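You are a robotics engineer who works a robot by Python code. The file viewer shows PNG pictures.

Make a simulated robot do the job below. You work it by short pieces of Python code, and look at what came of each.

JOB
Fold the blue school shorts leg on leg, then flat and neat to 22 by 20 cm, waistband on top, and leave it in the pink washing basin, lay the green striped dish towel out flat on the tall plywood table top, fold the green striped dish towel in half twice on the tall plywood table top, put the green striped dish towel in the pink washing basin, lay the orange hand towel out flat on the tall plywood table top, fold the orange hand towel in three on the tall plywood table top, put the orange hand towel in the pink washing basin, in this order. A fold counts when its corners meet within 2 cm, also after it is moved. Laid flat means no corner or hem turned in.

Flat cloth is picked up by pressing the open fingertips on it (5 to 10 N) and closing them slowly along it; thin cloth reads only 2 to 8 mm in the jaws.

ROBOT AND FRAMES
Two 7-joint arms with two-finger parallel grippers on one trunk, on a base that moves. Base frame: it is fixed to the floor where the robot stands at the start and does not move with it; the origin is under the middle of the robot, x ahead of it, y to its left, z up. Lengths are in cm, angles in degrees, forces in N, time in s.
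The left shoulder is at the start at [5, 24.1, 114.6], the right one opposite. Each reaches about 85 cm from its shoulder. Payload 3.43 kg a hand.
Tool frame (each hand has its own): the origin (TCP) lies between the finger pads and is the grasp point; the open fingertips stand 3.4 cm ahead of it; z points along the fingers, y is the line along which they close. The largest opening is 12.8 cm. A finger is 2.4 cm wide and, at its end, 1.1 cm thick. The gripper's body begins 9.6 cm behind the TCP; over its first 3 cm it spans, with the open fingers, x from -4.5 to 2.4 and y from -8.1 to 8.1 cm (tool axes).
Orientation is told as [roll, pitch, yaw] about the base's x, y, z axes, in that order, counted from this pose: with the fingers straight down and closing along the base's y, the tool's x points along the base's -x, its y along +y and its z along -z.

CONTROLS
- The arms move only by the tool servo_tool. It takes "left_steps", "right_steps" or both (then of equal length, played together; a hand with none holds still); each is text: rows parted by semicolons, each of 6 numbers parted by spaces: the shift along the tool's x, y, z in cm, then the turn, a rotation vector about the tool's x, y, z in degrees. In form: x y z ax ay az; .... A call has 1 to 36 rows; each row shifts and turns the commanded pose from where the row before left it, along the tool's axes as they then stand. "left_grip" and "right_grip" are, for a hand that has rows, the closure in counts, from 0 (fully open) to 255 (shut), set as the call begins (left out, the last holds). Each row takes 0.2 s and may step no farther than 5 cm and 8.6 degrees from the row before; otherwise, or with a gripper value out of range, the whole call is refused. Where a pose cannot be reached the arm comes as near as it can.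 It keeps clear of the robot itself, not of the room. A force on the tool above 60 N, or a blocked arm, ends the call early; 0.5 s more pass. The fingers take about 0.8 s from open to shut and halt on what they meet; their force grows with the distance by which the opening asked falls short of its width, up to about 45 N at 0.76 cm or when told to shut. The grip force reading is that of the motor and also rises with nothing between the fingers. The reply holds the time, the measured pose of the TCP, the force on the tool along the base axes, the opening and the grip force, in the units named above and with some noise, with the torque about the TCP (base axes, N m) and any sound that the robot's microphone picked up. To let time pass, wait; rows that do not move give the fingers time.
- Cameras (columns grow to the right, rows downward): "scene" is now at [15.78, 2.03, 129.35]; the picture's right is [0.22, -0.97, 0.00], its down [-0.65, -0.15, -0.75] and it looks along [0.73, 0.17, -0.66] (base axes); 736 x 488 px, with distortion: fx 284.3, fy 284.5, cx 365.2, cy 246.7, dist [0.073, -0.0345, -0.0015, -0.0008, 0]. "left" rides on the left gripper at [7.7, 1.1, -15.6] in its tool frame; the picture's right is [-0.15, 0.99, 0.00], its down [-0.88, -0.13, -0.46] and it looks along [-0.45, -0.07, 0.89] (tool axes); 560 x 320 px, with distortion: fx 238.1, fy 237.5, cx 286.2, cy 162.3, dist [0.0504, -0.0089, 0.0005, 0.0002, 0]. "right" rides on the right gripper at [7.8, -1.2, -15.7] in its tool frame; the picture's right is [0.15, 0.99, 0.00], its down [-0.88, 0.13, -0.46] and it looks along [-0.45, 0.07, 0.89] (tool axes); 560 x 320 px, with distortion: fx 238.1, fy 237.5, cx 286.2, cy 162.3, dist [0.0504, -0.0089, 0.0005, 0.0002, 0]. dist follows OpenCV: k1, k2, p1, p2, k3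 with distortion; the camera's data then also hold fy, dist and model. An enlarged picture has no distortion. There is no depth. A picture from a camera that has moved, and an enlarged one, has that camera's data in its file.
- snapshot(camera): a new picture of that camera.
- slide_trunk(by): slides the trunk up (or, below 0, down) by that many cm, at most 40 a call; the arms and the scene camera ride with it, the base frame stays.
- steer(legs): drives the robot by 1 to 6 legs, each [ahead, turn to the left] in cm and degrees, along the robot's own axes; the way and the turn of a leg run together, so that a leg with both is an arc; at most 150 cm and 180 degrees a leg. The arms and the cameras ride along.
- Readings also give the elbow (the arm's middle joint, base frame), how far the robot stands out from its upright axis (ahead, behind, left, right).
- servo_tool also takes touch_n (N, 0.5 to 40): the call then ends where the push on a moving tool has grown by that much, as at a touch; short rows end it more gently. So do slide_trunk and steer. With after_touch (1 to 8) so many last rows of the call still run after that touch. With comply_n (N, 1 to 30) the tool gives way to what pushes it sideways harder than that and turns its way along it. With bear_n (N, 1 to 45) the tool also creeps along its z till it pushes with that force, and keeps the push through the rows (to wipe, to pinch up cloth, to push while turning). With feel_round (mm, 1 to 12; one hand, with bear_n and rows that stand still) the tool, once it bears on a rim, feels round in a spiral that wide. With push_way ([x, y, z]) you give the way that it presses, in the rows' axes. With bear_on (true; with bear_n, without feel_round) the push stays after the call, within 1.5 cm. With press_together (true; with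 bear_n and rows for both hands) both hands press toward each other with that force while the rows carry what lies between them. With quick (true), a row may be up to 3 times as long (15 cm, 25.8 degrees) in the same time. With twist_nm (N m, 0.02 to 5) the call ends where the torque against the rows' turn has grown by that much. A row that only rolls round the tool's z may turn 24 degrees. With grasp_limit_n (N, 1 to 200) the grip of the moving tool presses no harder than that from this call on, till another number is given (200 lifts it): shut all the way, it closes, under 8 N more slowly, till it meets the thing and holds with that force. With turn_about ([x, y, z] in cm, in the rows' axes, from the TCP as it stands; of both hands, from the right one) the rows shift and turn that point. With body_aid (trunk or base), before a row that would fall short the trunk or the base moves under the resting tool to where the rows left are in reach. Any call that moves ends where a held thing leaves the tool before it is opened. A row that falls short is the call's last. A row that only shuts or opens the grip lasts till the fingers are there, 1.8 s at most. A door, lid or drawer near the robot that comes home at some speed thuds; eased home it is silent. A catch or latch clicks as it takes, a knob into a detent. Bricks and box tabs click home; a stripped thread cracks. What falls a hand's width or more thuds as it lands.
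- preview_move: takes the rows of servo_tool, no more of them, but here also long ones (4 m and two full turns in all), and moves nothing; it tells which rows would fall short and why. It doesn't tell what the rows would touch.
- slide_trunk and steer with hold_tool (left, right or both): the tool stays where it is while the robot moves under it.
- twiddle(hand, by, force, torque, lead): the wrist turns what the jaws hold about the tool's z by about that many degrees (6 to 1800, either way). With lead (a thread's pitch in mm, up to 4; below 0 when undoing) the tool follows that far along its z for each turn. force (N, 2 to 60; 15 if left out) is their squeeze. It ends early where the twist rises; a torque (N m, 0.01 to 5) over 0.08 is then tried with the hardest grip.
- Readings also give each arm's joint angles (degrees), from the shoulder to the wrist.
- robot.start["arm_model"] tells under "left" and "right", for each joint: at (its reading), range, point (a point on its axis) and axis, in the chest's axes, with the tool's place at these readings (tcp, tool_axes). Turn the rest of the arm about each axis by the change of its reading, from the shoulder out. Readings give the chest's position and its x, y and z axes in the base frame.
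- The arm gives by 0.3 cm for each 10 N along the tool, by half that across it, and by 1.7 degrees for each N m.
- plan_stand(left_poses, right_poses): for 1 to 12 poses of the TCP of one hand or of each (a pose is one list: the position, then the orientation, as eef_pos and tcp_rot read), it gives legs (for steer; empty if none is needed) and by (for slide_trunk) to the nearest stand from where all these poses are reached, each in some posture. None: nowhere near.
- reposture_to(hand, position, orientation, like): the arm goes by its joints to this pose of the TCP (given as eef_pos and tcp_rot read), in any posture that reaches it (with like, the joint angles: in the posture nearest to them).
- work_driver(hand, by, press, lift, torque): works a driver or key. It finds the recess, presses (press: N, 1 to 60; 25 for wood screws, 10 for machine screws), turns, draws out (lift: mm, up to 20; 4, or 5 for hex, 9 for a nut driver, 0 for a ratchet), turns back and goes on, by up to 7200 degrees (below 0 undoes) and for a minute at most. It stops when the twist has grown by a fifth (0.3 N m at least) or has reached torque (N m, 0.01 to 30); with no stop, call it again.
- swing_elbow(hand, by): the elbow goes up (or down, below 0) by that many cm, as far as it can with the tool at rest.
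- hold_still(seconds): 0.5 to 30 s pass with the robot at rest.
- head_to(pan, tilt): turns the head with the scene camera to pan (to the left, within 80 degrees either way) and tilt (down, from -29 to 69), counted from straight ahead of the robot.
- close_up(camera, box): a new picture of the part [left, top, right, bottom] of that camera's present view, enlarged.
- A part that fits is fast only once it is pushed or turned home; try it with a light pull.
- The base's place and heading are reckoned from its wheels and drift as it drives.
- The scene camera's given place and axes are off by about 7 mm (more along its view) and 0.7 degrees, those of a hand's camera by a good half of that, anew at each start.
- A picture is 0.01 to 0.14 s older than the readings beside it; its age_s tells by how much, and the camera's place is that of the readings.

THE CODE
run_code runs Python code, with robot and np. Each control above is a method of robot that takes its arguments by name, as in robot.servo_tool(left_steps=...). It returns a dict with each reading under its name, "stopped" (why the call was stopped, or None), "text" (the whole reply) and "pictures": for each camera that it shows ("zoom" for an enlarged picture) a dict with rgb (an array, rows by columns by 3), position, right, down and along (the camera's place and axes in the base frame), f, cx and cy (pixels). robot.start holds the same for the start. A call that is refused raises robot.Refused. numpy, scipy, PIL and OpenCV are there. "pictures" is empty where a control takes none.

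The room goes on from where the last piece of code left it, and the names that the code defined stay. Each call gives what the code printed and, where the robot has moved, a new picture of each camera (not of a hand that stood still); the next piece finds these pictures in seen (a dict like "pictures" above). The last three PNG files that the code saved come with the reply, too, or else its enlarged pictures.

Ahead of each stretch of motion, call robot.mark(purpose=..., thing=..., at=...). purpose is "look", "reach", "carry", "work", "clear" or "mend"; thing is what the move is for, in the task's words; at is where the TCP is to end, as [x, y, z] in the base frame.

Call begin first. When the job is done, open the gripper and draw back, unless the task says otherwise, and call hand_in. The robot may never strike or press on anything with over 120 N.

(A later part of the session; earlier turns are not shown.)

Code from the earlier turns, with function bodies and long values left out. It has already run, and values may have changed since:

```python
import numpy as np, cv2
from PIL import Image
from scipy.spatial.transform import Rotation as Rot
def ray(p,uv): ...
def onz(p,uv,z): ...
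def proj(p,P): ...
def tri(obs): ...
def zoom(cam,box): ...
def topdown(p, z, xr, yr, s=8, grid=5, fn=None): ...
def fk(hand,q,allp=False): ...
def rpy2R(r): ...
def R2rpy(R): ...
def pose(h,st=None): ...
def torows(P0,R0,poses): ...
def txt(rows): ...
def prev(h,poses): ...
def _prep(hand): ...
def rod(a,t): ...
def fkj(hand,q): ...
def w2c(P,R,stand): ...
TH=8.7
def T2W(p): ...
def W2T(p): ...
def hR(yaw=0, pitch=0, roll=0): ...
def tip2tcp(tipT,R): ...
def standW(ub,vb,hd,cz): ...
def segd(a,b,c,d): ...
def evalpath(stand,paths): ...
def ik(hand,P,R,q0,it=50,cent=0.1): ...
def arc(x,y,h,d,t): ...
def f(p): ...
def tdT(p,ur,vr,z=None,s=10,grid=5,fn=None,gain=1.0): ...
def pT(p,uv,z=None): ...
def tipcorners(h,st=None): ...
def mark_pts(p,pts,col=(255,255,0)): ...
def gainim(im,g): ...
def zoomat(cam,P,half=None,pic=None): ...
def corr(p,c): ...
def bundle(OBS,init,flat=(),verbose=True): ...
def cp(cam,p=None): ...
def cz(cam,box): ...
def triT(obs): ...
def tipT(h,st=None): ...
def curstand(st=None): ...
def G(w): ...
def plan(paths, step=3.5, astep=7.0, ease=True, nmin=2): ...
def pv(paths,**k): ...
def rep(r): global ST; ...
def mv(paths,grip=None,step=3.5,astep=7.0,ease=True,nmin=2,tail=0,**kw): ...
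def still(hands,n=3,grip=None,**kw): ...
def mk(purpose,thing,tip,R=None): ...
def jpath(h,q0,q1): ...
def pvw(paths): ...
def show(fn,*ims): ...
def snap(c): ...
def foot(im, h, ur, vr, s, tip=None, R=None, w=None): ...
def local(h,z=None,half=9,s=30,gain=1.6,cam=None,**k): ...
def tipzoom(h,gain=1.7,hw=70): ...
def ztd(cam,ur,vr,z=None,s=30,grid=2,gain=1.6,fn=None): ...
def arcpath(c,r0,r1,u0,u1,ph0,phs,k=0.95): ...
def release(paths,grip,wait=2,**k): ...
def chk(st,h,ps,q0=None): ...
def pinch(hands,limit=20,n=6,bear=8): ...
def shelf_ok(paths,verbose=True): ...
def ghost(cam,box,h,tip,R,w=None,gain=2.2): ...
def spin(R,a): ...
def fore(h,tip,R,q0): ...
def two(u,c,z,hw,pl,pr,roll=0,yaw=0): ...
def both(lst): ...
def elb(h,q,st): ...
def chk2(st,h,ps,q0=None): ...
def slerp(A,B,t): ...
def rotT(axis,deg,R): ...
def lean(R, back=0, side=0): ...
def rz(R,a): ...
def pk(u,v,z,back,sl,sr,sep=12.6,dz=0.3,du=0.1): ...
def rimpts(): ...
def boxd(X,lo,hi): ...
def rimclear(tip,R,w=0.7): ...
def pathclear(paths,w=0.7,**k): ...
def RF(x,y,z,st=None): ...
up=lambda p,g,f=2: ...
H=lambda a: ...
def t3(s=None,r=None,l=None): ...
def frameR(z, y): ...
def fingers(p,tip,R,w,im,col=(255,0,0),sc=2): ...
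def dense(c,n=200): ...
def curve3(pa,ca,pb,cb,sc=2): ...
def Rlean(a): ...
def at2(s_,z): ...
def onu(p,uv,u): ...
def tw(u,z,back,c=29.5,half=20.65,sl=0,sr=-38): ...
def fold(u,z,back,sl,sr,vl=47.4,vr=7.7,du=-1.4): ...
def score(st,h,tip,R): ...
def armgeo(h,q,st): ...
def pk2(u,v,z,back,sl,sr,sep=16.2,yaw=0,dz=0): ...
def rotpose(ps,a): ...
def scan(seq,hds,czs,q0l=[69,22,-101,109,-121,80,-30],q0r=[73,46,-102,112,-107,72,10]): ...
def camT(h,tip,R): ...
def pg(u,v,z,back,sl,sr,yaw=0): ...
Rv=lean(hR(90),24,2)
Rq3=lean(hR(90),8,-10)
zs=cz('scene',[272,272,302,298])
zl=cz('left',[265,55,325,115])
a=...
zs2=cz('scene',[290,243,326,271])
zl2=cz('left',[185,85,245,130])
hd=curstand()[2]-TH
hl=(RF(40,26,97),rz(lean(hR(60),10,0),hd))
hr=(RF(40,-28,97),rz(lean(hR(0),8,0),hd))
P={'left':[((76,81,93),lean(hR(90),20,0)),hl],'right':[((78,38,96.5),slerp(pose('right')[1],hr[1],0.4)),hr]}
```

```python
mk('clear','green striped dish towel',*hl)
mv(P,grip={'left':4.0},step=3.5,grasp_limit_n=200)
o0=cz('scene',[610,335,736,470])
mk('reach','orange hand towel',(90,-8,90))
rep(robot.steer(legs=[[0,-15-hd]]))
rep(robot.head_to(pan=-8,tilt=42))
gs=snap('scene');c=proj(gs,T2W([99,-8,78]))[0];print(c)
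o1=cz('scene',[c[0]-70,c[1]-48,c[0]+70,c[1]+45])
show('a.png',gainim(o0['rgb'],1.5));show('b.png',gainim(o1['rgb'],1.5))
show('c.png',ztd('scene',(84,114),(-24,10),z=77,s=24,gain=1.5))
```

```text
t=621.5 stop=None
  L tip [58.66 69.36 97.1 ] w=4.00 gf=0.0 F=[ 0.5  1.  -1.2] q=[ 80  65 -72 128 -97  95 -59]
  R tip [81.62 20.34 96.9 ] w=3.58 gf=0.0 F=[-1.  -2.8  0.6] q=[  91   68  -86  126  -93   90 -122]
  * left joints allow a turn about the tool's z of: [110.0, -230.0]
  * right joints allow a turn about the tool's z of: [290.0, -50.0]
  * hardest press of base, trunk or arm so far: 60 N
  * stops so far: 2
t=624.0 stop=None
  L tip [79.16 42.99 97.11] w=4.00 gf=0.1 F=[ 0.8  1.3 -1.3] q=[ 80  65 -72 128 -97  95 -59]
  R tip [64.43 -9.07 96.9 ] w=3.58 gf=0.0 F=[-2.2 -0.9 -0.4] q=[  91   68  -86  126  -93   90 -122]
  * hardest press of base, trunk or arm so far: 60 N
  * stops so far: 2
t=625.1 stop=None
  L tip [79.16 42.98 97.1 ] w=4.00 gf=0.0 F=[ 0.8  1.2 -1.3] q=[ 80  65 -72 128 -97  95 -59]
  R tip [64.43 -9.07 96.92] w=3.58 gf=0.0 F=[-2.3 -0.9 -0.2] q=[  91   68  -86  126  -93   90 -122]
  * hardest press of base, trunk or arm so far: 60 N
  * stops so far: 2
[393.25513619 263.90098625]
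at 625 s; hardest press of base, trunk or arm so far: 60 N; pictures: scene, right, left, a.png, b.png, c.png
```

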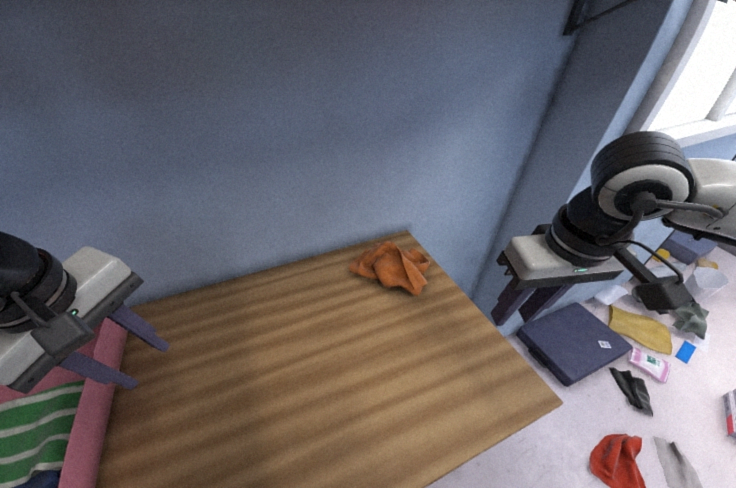

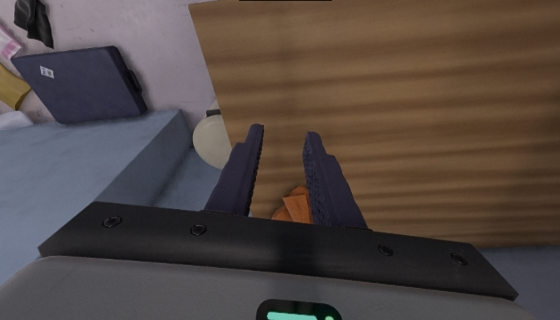

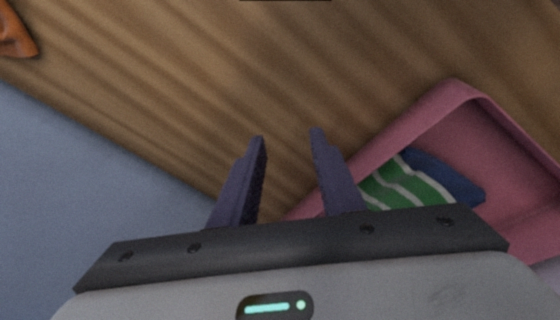

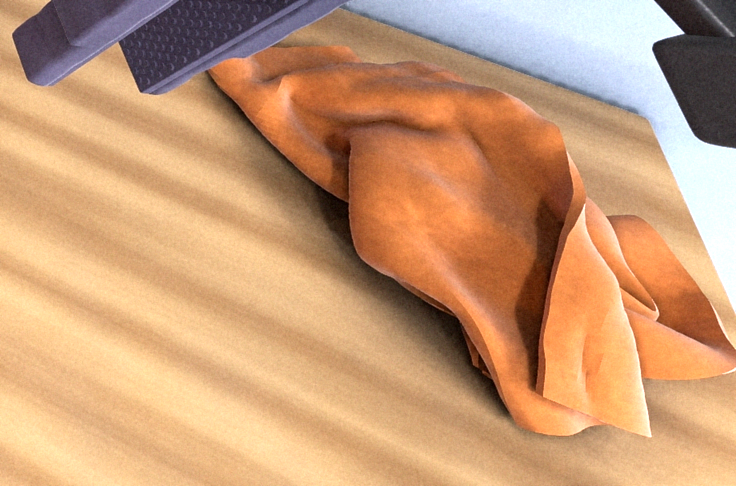

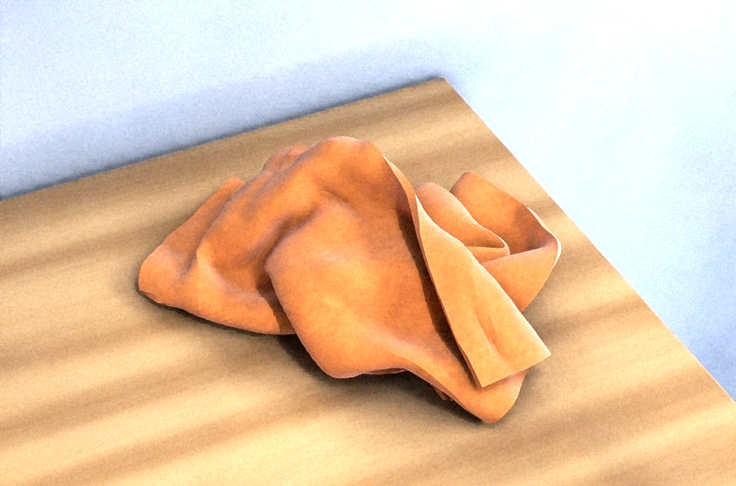

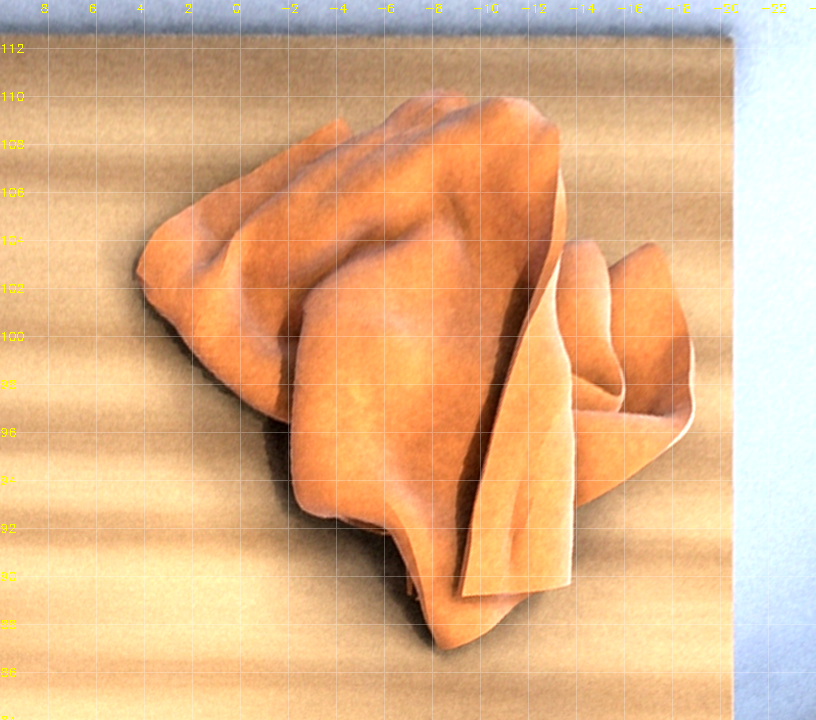

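```python
o2=cz('scene',[398,258,438,300])
Rh=lean(hR(0),15,0)
tg=(86.5,-10.5,89.5)
P={'right':[((76,-10,95),slerp(pose('right')[1],Rh,.5)),(tg,Rh)]};print(pv(P),shelf_ok(P))
mk('reach','orange hand towel',tg,Rh)
mv(P,grip={'right':5.0},step=3.5)
gr=snap('right');c=proj(gr,T2W([91,-10,80]))[0];print(c)
r2=cz('right',[c[0]-75,c[1]-45,c[0]+75,c[1]+55])
show('a.png',gainim(o2['rgb'],1.35));show('b.png',gainim(r2['rgb'],1.6))
```

```text
highest point under the shelf: 126.4
8 rows: every row is in reach True
t=627.2 stop=None
  L tip [79.15 42.96 97.11] w=4.00 gf=0.2 F=[ 0.5  0.7 -1.2] q=[ 79  65 -72 128 -97  94 -59]
  R tip [ 86.49 -10.5   89.49] w=4.97 gf=0.0 F=[-2.7 -2.4  0.1] q=[  83   39  -88   77 -101   72 -156]
  * right joints allow a turn about the tool's z of: [330.0, -10.0]
  * hardest press of base, trunk or arm so far: 60 N
  * stops so far: 2
[286.14005234 125.28826769]
at 627 s; hardest press of base, trunk or arm so far: 60 N; pictures: scene, right, a.png, b.png
```

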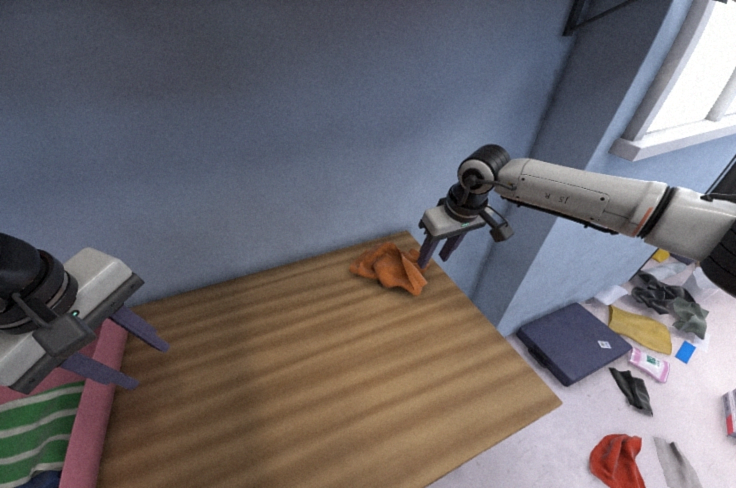

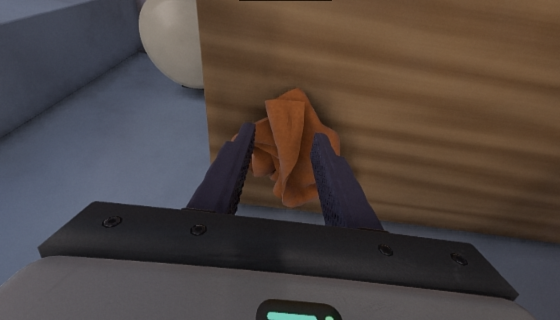

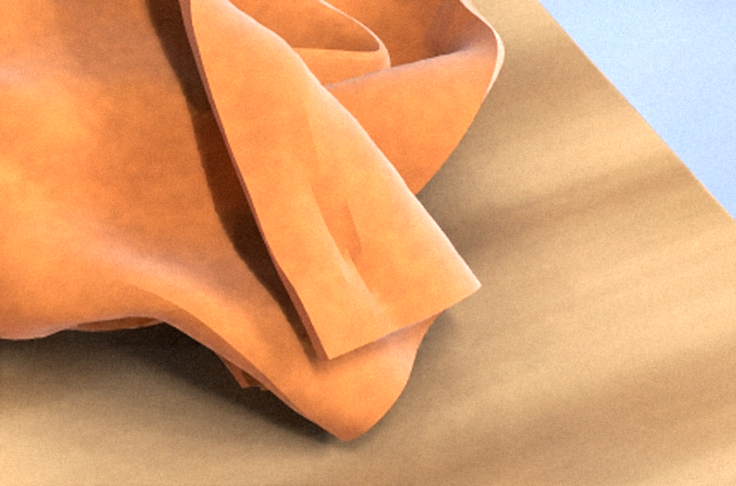

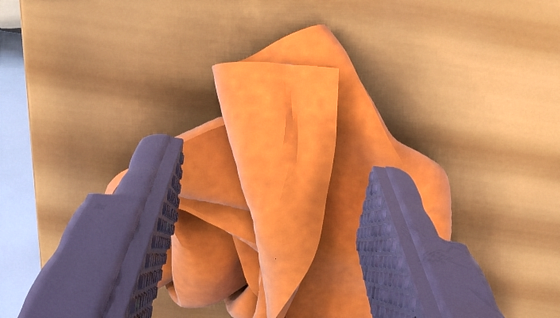

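```python
for nm,a,b in (('corner',(330,358),(338,68)),('fold',(480,287),(213,65)),('lower tip',(345,440),(322,25)),('dent',(354,255),(292,106))):
    print(nm,triT([(o2,a),(r2,b)]))
print('left edge')
_=curve3(o2,[(300,295),(262,230),(232,150),(205,70),(190,5)],r2,[(338,70),(338,120),(335,170),(325,220),(308,270),(285,318)],sc=1)
print('right fold')
_=curve3(o2,[(440,222),(400,170),(360,120),(310,70)],r2,[(213,68),(222,115),(238,170),(252,225),(258,270),(262,318)],sc=1)
show('a.png',gainim(zoom('right',[255,88,320,130])['rgb'],1.5))
show('b.png',gainim(zoom('scene',[408,280,432,298])['rgb'],1.4))
```

```text
corner (array([87.86, -8.21, 78.95]), array([0.03, 0.03]))
fold (array([ 89.02, -13.12,  77.94]), array([0.06, 0.06]))
lower tip (array([87.57, -8.88, 76.01]), array([0., 0.]))
dent (array([89.41, -9.76, 79.92]), array([0.12, 0.12]))
left edge
(300, 295) [89.   -8.01 79.93] [0.01 0.01]
(262, 230) [90.48 -7.8  80.72] [0.01 0.01]
(232, 150) [92.03 -7.78 81.86] [0.02 0.02]
(205, 70) [93.74 -7.98 82.72] [0.02 0.02]
(190, 5) [95.16 -8.31 83.43] [0.01 0.01]
right fold
(440, 222) [ 90.19 -12.61  79.16] [0. 0.]
(400, 170) [ 91.23 -12.02  80.15] [0. 0.]
(360, 120) [ 92.23 -11.39  81.16] [0.01 0.01]
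(310, 70) [ 93.59 -10.8   81.76] [0. 0.]
at 627 s; hardest press of base, trunk or arm so far: 60 N; pictures: a.png, b.png
```

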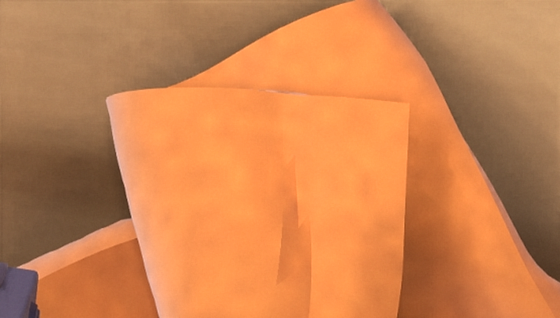

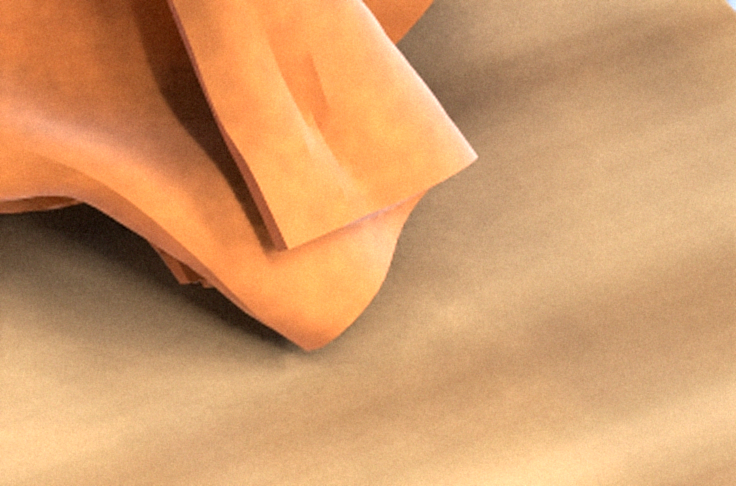

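```python
a_=np.array([0.77,0.06,0.63]);b_=np.array([0.15,-0.98,-0.08]);zf=np.array([0.52,0.13,-0.845])
Rg=frameR(zf,b_);E=np.array([88.9,-8.0,79.85])
zg=W2T(Rg[:,2]);yg=W2T(Rg[:,1])
tipg=E+0.85*yg+0.6*zg;print(tipg,zg,yg)
pre=tipg-3.0*zg
R0=pose('right')[1]
def rollz(R,a): return R@Rot.from_euler('z',a,degrees=True).as_matrix()
P={'right':[((86.3,-10,88.5),rollz(slerp(R0,rollz(Rg,180),.33),60)),((86.3,-9.7,86),rollz(slerp(R0,rollz(Rg,180),.66),120)),(pre,Rg)]}
print(pv(P,astep=8.3),shelf_ok(P));chk2(curstand(),'right',P['right']+[(tipg,Rg)])
```

```text
[89.33192416 -8.76170392 79.28808483] [ 0.51965584  0.12991396 -0.84444074] [ 0.14133018 -0.98782623 -0.06500085]
highest point under the shelf: 120.5
23 rows: every row is in reach True
   r [ 86.3 -10.   88.5] err 0.0/0.0 [  79   44  -87   84 -104   66  -96] elbow [ 49. -22. 117.] wrist [ 77. -11. 114.]
   r [86.3 -9.7 86. ] err 0.0/0.0 [  72   47  -84   87 -109   57  -38] elbow [ 47. -22. 114.] wrist [ 75. -12. 110.]
   r [87.8 -9.2 81.8] err 0.0/0.0 [  64   47  -81   84 -113   46   18] elbow [ 46. -22. 111.] wrist [ 74. -13. 105.]
   r [89.3 -8.8 79.3] err 0.0/0.0 [  64   42  -83   77 -112   43   16] elbow [ 48. -20. 110.] wrist [ 75. -12. 102.]
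at 627 s; hardest press of base, trunk or arm so far: 60 N; pictures: scene
```

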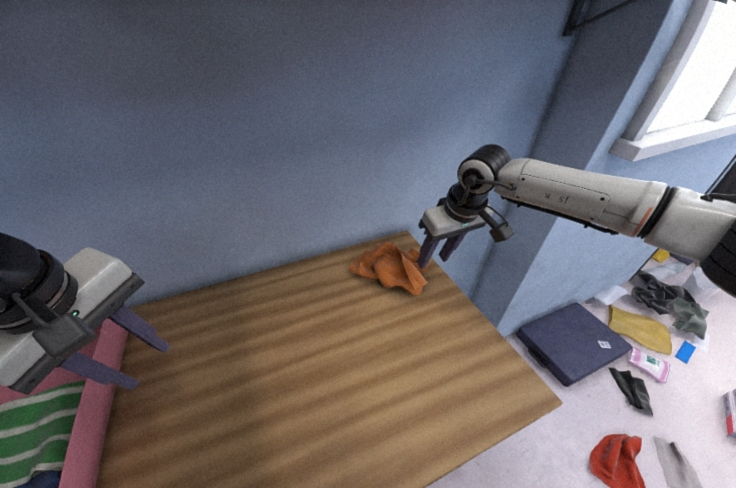

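```python
mk('reach','orange hand towel',tipg,Rg)
mv(P,grip={'right':2.8},astep=8.3)
gr=snap('right');c=proj(gr,T2W(tipg))[0]
r2=cz('right',[c[0]-55,c[1]-38,c[0]+55,c[1]+30]);im=gainim(r2['rgb'],1.5).copy();fingers(r2,tipg,Rg,2.8,im,sc=1)
o2=cz('scene',[398,258,438,300]);im2=gainim(o2['rgb'],1.35).copy();fingers(o2,tipg,Rg,2.8,im2,sc=1)
show('a.png',im2,im)
```

```text
t=632.2 stop=None
  L tip [79.17 42.98 97.1 ] w=4.00 gf=0.2 F=[ 1.   1.1 -1.5] q=[ 79  65 -72 128 -97  94 -59]
  R tip [87.81 -9.05 81.84] w=2.77 gf=0.1 F=[-2.1 -3.   0.3] q=[  58   46  -72   84 -115   50   15]
  * right joints allow a turn about the tool's z of: [200.0, -190.0]
  * hardest press of base, trunk or arm so far: 60 N
  * stops so far: 2
at 632 s; hardest press of base, trunk or arm so far: 60 N; pictures: scene, right, a.png
```

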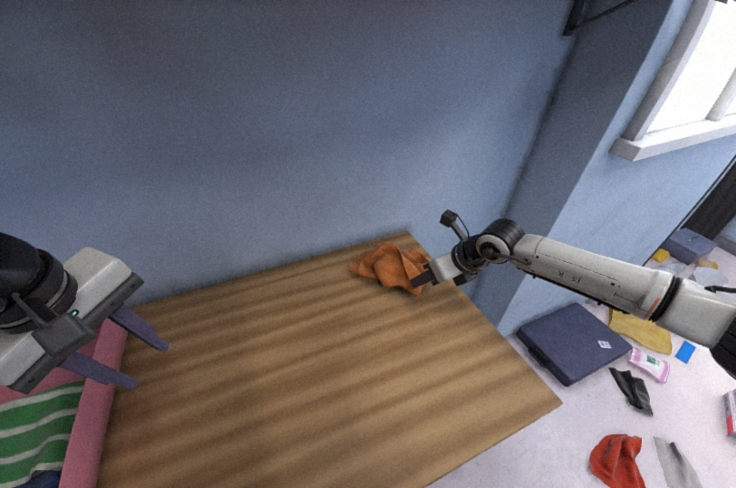

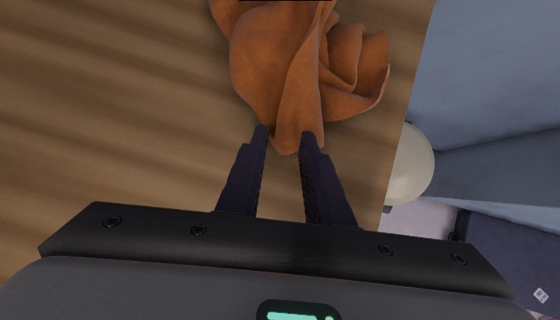

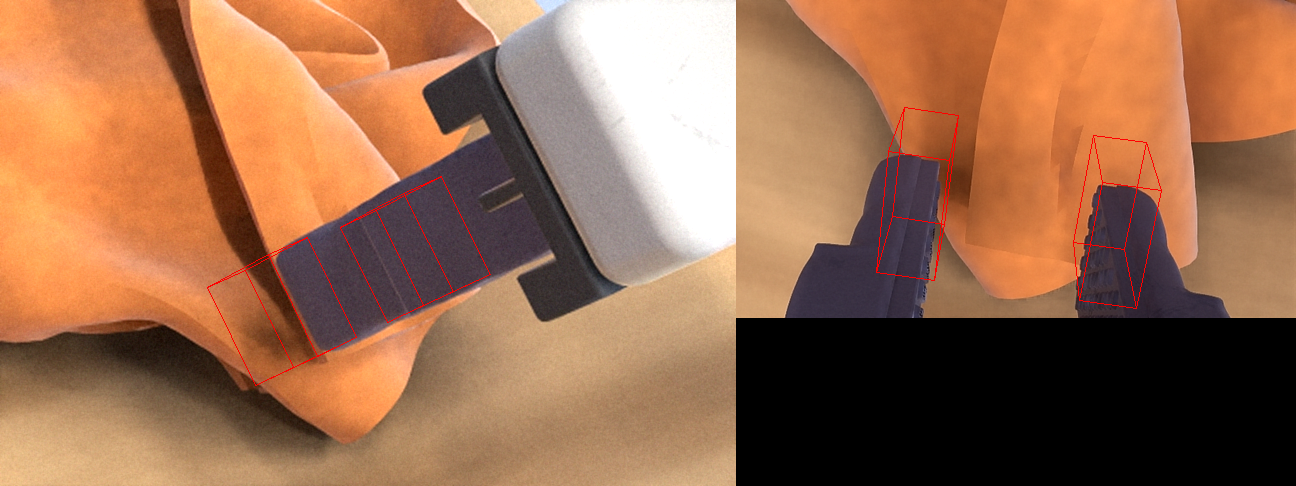

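```python
tg=tipg+0.15*zg
mv({'right':[(tg,Rg)]},step=1.0)
a=tipzoom('right',1.6,45)
still(['right'],n=8,grip={'right':0},grasp_limit_n=7.5)
still(['right'],n=2,grip={'right':0},grasp_limit_n=18)
show('a.png',a,tipzoom('right',1.6,45));show('b.png',gainim(zoom('scene',[398,258,438,300])['rgb'],1.35))
```

```text
t=633.7 stop=None
  L tip [79.17 42.97 97.1 ] w=4.00 gf=0.1 F=[ 1.   1.  -1.5] q=[ 79  65 -72 128 -97  94 -59]
  R tip [89.4  -8.81 79.16] w=2.77 gf=0.2 F=[-2.1 -3.8 -1.2] q=[  57   41  -72   77 -116   47   13]
  * right joints allow a turn about the tool's z of: [200.0, -190.0]
  * hardest press of base, trunk or arm so far: 60 N
  * stops so far: 2
t=637.1 stop=None
  L tip [79.16 42.98 97.1 ] w=4.00 gf=0.1 F=[ 0.9  1.1 -1.5] q=[ 79  65 -72 128 -97  94 -59]
  R tip [89.38 -8.84 79.19] w=0.30 gf=9.8 F=[-3.  -2.3  1. ] q=[  57   41  -72   77 -116   47   13]
  * right joints allow a turn about the tool's z of: [200.0, -190.0]
  * hardest press of base, trunk or arm so far: 60 N
  * stops so far: 2
t=637.8 stop=None
  L tip [79.16 42.98 97.1 ] w=4.00 gf=0.0 F=[ 1.   1.2 -1.4] q=[ 79  65 -72 128 -97  94 -59]
  R tip [89.37 -8.84 79.2 ] w=0.25 gf=17.1 F=[-3.1 -2.3  1. ] q=[  57   41  -72   77 -116   47   13]
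  * right joints allow a turn about the tool's z of: [200.0, -190.0]
  * hardest press of base, trunk or arm so far: 60 N
  * stops so far: 2
at 638 s; hardest press of base, trunk or arm so far: 60 N; pictures: scene, right, a.png, b.png
```

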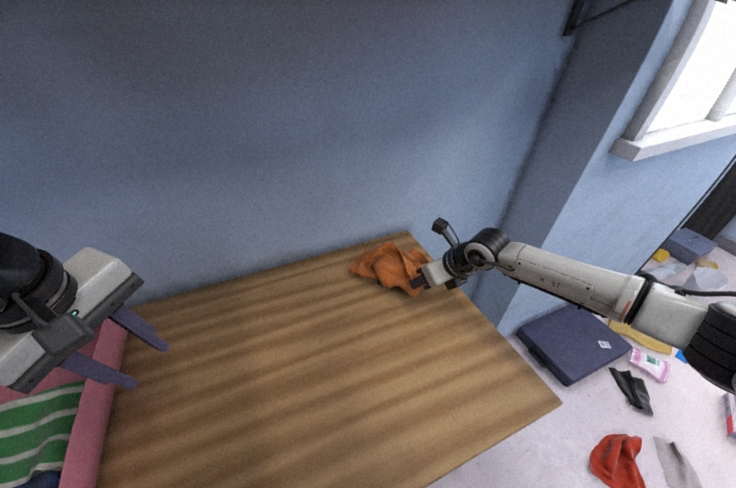

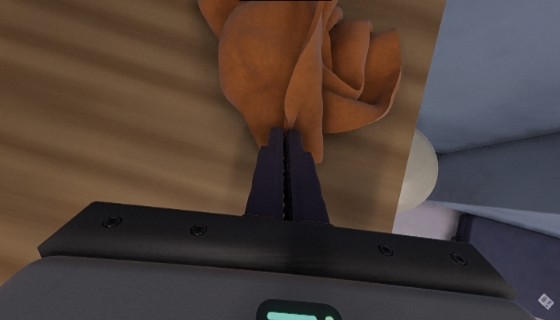

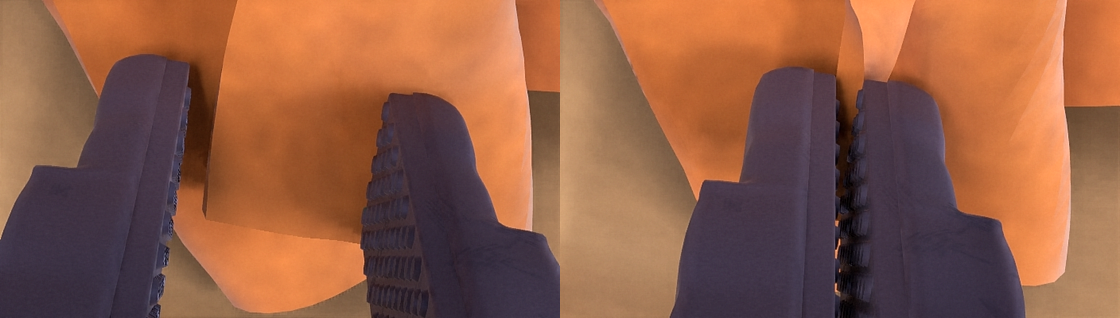

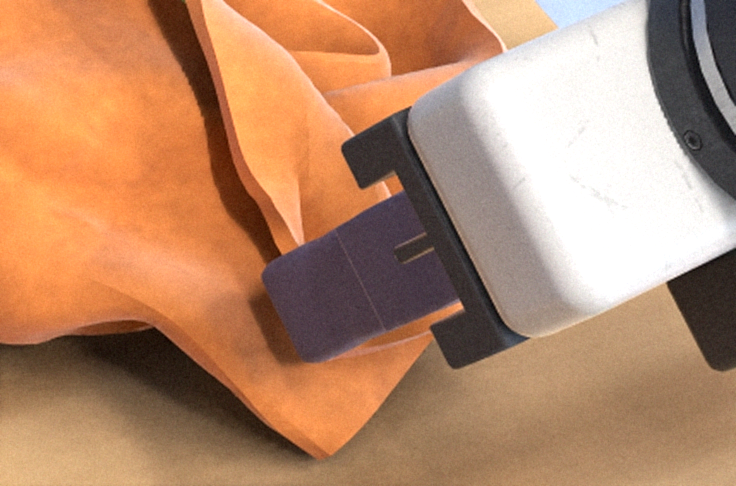

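```python
R1=lean(hR(-90),15,-50)
P={'right':[((87.5,-8.5,83.5),Rg),((82,-1,93),slerp(Rg,R1,.45)),((77,14,108),R1)]}
print(pv(P),shelf_ok(P));chk2(curstand(),'right',P['right'])
mk('carry','orange hand towel',(77,14,108),R1)
mv(P,step=3,grasp_limit_n=25)
show('a.png',gainim(zoom('scene',[230,180,480,400])['rgb'],1.4))
```

```text
highest point under the shelf: 129.8
15 rows: every row is in reach True
   r [87.5 -8.5 83.5] err 0.0/0.0 [  62   47  -76   87 -114   50   19] elbow [ 45. -22. 111.] wrist [ 73. -12. 106.]
   r [82 -1 93] err 0.0/0.0 [ 64  59 -71 101 -86  48 -28] elbow [ 41. -25. 114.] wrist [ 69. -14. 113.]
   r [ 77  14 108] err 0.0/0.0 [ 76  45 -64 100 -63  68 -63] elbow [ 48. -22. 116.] wrist [ 73.  -7. 125.]
t=641.4 stop=None
  L tip [79.17 42.96 97.1 ] w=4.00 gf=0.0 F=[ 0.9  0.9 -0.6] q=[ 80  65 -72 127 -97  95 -59]
  R tip [ 77.02  14.06 108.08] w=0.23 gf=25.1 F=[-2.7 -0.7 -2.9] q=[ 72  44 -59 100 -66  71 -61]
  * right joints allow a turn about the tool's z of: [280.0, -110.0]
  * hardest press of base, trunk or arm so far: 60 N
  * stops so far: 2
at 642 s; hardest press of base, trunk or arm so far: 60 N; pictures: scene, right, a.png
```

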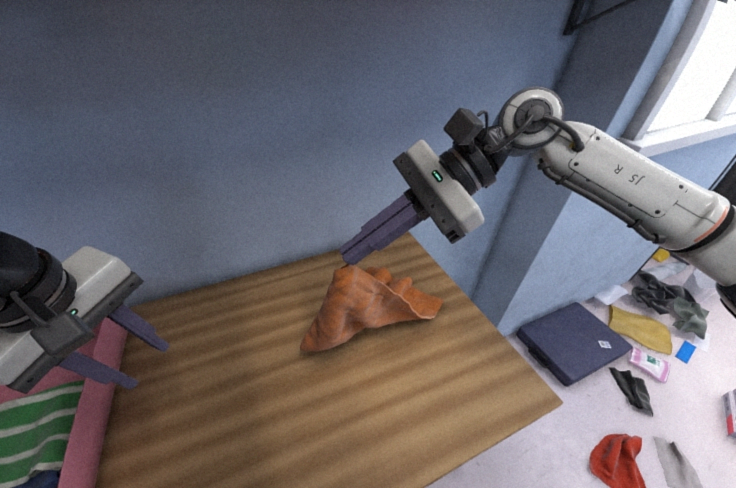

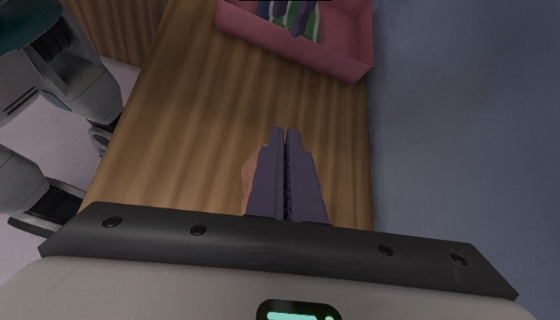

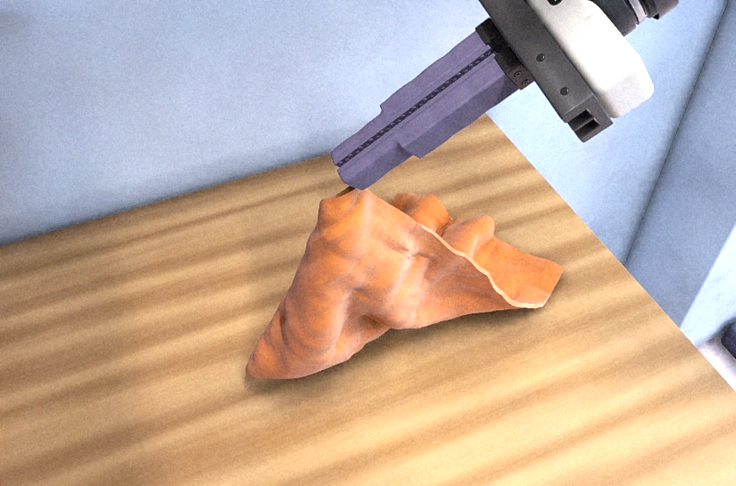

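```python
o1=cz('scene',[290,245,455,360]);show('a.png',gainim(o1['rgb'],1.4))
gl=snap('left');show('b.png',up(gl,1.6))
show('c.png',gainim(zoom('scene',[320,245,380,290])['rgb'],1.4),gainim(zoom('right',[225,125,335,225])['rgb'],1.7))
```

```text
at 643 s; hardest press of base, trunk or arm so far: 60 N; pictures: a.png, b.png, c.png
```

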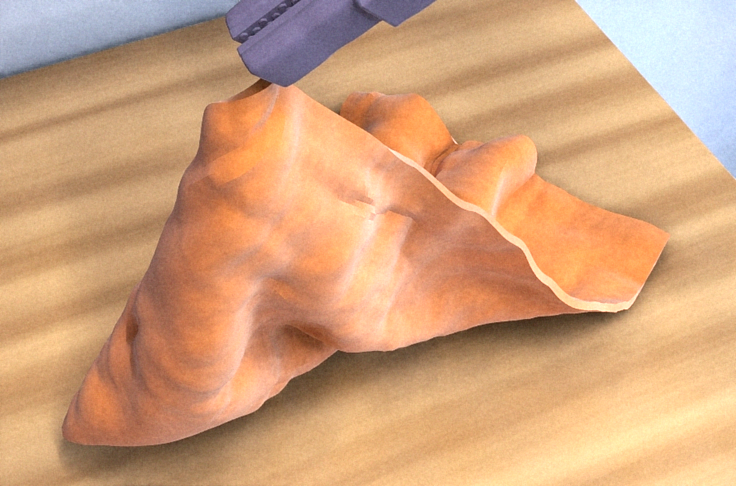

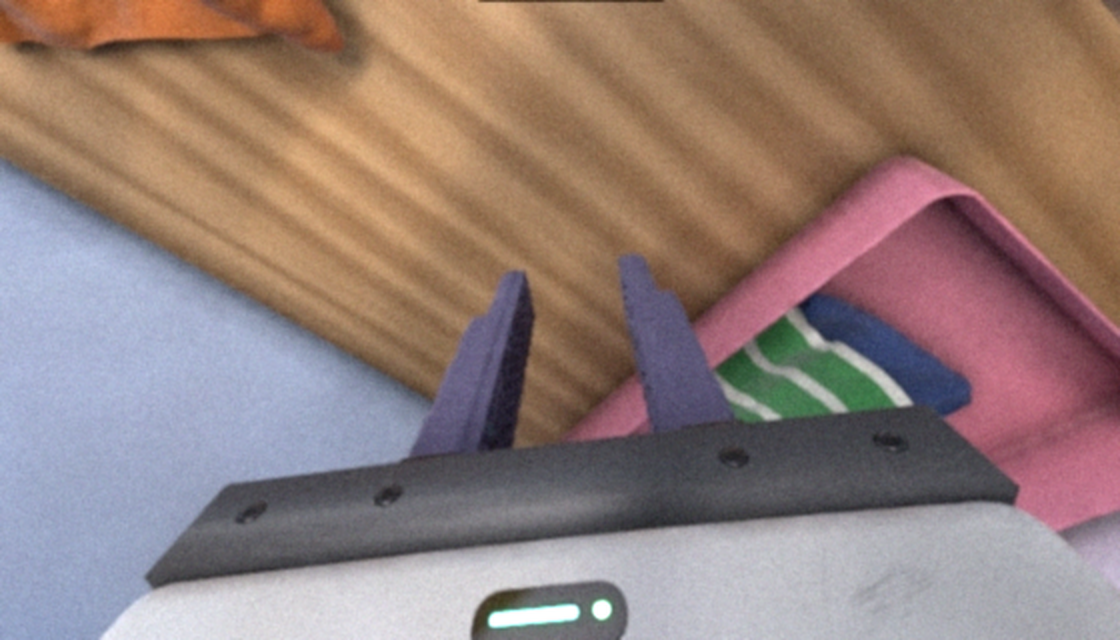

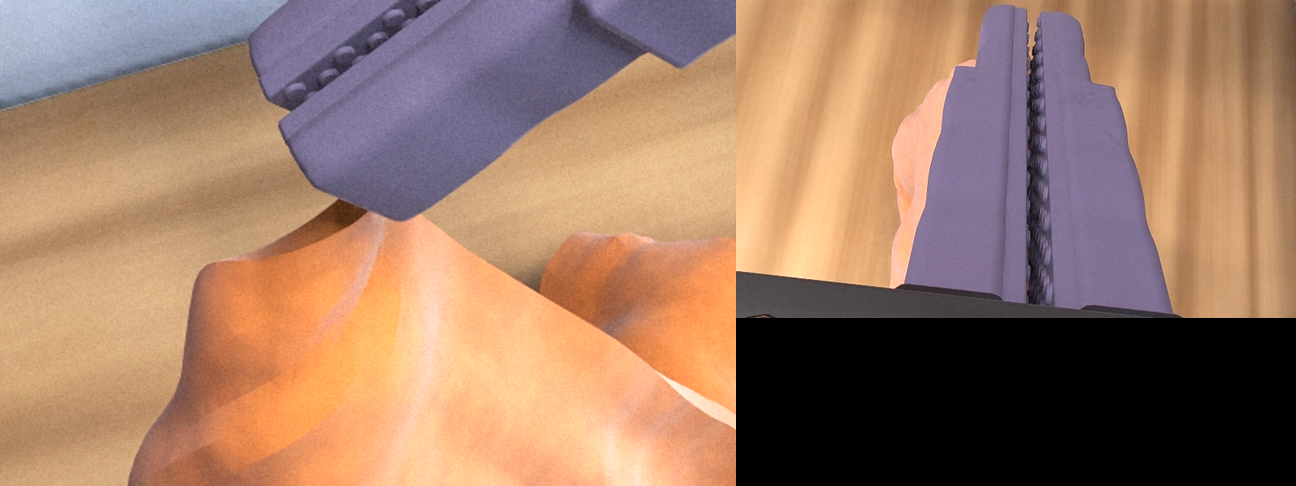

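```python
import inspect, time
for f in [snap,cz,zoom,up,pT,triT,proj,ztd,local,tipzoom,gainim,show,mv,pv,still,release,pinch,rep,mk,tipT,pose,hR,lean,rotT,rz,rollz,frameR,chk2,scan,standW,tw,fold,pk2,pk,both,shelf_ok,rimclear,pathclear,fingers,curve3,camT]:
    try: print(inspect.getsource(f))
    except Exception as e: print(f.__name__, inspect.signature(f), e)
```

```text
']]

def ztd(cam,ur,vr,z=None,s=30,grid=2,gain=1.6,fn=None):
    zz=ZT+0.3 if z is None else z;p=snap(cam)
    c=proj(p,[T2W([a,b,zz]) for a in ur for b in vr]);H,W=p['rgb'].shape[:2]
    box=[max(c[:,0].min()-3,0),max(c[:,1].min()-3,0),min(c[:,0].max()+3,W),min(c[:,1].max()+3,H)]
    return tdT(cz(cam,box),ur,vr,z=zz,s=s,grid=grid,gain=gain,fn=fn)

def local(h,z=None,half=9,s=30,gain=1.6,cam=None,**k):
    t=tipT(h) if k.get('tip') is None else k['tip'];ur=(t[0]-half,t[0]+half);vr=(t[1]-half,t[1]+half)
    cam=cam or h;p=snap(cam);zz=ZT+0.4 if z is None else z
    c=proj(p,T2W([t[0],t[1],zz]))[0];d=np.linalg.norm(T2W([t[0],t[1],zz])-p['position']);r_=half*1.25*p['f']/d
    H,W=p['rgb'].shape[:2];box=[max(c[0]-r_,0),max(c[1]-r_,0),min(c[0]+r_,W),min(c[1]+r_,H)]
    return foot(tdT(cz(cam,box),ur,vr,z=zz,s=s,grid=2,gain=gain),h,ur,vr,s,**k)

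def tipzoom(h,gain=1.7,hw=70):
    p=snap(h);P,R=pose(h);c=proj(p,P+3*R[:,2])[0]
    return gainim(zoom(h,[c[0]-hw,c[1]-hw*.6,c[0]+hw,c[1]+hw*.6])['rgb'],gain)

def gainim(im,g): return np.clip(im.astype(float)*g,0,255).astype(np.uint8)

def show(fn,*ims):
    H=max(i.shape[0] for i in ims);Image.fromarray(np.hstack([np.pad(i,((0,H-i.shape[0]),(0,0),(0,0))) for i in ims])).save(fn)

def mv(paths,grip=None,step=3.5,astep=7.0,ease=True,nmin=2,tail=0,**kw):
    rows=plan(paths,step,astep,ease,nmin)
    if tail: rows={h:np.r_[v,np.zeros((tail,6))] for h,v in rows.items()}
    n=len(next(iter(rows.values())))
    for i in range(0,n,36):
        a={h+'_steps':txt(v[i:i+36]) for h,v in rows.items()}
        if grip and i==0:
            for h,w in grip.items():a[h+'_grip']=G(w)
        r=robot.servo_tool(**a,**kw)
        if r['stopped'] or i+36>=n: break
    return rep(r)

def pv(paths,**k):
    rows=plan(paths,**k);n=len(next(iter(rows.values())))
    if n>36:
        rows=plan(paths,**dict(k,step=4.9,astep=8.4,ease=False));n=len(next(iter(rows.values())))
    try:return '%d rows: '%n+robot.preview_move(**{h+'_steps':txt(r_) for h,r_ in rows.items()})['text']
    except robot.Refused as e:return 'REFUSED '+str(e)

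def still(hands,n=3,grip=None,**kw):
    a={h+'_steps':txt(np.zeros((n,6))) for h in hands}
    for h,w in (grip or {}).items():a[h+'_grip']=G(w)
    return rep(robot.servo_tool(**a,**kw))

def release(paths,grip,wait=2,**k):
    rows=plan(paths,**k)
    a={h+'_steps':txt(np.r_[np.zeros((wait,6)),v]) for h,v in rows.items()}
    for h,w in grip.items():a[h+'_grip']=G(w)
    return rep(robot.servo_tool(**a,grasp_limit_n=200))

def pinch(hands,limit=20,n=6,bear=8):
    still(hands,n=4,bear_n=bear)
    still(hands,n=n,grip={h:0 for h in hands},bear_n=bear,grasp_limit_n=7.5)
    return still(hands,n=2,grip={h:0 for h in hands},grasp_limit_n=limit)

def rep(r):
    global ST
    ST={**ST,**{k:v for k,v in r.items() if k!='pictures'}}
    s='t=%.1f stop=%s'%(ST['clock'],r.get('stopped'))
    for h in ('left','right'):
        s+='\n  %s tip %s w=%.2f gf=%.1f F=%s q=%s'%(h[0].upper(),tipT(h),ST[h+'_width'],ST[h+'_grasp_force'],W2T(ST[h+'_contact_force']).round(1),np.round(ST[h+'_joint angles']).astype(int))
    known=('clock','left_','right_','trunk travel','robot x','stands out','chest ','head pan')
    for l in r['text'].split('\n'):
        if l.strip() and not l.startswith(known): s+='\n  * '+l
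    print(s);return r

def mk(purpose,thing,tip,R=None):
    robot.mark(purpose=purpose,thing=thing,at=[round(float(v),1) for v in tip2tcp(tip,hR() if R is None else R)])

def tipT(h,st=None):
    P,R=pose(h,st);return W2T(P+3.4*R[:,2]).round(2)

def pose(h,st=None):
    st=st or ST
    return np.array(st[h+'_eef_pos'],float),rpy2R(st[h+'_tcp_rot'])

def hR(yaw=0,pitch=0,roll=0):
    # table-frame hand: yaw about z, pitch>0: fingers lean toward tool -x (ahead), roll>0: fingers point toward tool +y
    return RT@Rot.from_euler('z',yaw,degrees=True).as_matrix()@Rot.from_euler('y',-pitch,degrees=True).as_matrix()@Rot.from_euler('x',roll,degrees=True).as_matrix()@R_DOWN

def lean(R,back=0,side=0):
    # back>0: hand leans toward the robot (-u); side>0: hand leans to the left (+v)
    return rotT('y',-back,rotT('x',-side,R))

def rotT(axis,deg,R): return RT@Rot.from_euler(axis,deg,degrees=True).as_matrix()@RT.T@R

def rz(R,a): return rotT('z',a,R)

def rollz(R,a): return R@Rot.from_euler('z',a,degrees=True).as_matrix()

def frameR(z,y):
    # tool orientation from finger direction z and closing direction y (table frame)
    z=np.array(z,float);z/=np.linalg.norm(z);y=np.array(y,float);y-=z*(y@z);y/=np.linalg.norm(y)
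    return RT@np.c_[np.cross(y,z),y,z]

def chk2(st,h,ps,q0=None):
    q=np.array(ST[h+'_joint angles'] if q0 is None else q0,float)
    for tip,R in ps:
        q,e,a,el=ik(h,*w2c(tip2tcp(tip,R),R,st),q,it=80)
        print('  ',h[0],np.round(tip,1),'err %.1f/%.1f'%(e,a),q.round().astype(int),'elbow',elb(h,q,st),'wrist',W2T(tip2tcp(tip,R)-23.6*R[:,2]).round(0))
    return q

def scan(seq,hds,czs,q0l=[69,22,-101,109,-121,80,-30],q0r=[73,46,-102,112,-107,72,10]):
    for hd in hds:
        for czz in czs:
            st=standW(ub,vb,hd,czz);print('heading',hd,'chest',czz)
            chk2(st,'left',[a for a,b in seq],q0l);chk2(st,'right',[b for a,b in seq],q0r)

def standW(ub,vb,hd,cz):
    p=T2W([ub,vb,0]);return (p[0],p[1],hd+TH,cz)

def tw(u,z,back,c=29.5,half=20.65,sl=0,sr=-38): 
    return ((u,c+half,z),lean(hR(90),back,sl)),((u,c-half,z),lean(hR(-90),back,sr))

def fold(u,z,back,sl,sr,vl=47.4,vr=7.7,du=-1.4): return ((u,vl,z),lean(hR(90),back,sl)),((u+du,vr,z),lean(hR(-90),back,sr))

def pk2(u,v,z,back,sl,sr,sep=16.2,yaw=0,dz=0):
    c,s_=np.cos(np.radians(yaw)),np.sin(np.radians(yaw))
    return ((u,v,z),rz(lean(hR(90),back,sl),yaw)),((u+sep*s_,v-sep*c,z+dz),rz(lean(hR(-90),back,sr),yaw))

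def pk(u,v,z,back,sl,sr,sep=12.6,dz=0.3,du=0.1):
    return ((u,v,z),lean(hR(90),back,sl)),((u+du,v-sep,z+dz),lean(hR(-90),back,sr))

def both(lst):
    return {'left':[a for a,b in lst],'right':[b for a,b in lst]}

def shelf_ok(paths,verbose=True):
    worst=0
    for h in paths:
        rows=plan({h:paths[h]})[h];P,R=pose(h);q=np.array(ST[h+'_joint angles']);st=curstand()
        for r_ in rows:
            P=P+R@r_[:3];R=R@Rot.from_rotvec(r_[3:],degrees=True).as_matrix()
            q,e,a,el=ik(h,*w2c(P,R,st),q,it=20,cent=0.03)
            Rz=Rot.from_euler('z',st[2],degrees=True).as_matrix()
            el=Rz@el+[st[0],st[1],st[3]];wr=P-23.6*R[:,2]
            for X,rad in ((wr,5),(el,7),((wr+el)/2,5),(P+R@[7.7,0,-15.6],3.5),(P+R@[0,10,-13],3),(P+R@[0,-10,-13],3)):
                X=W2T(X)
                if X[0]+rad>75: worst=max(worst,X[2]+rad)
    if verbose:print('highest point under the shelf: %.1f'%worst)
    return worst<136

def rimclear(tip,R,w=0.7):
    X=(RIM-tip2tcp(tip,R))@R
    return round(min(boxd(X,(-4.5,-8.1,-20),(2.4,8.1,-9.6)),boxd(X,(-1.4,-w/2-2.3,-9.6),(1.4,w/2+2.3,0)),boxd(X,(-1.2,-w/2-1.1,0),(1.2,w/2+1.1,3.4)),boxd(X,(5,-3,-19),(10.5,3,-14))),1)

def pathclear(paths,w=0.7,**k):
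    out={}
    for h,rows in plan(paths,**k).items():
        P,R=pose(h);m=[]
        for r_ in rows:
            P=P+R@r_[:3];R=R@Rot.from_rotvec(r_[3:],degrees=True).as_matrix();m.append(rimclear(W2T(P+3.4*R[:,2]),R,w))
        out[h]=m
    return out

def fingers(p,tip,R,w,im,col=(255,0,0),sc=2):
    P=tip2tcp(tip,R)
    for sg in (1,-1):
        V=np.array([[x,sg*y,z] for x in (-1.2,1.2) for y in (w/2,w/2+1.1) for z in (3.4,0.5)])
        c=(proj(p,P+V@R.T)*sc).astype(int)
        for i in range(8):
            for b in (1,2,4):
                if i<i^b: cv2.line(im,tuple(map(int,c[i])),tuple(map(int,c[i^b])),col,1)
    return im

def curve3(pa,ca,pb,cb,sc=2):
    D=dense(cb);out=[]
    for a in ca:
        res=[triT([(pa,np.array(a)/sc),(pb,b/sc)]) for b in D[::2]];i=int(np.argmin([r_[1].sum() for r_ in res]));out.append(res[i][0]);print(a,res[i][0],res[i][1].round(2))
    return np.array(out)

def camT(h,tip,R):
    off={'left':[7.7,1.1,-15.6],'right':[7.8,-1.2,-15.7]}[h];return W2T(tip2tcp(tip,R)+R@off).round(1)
at 643 s; hardest press of base, trunk or arm so far: 60 N; pictures: none, as the robot has not moved
```

```python
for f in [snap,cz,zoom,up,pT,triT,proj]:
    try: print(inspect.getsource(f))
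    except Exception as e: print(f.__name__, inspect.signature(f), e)
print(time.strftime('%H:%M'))
S=snap('scene');L=snap('left');Rr=snap('right')
Image.fromarray(up(S['rgb']) if True else S['rgb']).save('a.png')
show('b.png',up(L['rgb']))
show('c.png',up(Rr['rgb']))
```

```text
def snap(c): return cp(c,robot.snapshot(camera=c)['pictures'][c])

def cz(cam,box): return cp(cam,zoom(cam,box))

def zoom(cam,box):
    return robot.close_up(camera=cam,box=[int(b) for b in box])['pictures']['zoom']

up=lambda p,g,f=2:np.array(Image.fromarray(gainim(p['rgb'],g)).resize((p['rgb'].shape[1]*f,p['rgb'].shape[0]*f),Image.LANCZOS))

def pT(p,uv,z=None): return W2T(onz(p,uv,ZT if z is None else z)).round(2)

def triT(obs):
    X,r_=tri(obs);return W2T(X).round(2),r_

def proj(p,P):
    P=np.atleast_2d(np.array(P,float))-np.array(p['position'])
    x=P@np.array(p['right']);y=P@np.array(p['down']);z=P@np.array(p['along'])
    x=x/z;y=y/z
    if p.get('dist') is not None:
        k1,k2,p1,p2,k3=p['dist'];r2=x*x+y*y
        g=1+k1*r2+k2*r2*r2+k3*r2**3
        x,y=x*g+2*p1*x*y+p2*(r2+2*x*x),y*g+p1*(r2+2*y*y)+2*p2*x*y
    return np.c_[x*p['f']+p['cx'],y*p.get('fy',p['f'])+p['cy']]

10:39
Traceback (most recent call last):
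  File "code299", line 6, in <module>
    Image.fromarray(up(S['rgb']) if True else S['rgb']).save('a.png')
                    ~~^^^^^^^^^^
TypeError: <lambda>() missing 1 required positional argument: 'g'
at 643 s; hardest press of base, trunk or arm so far: 60 N; pictures: none, as the robot has not moved
```

```python
Image.fromarray(up(S,1.2)).save('a.png')
Image.fromarray(up(L,1.4)).save('b.png')
Image.fromarray(up(Rr,1.4)).save('c.png')
```

```text
at 643 s; hardest press of base, trunk or arm so far: 60 N; pictures: a.png, b.png, c.png
```

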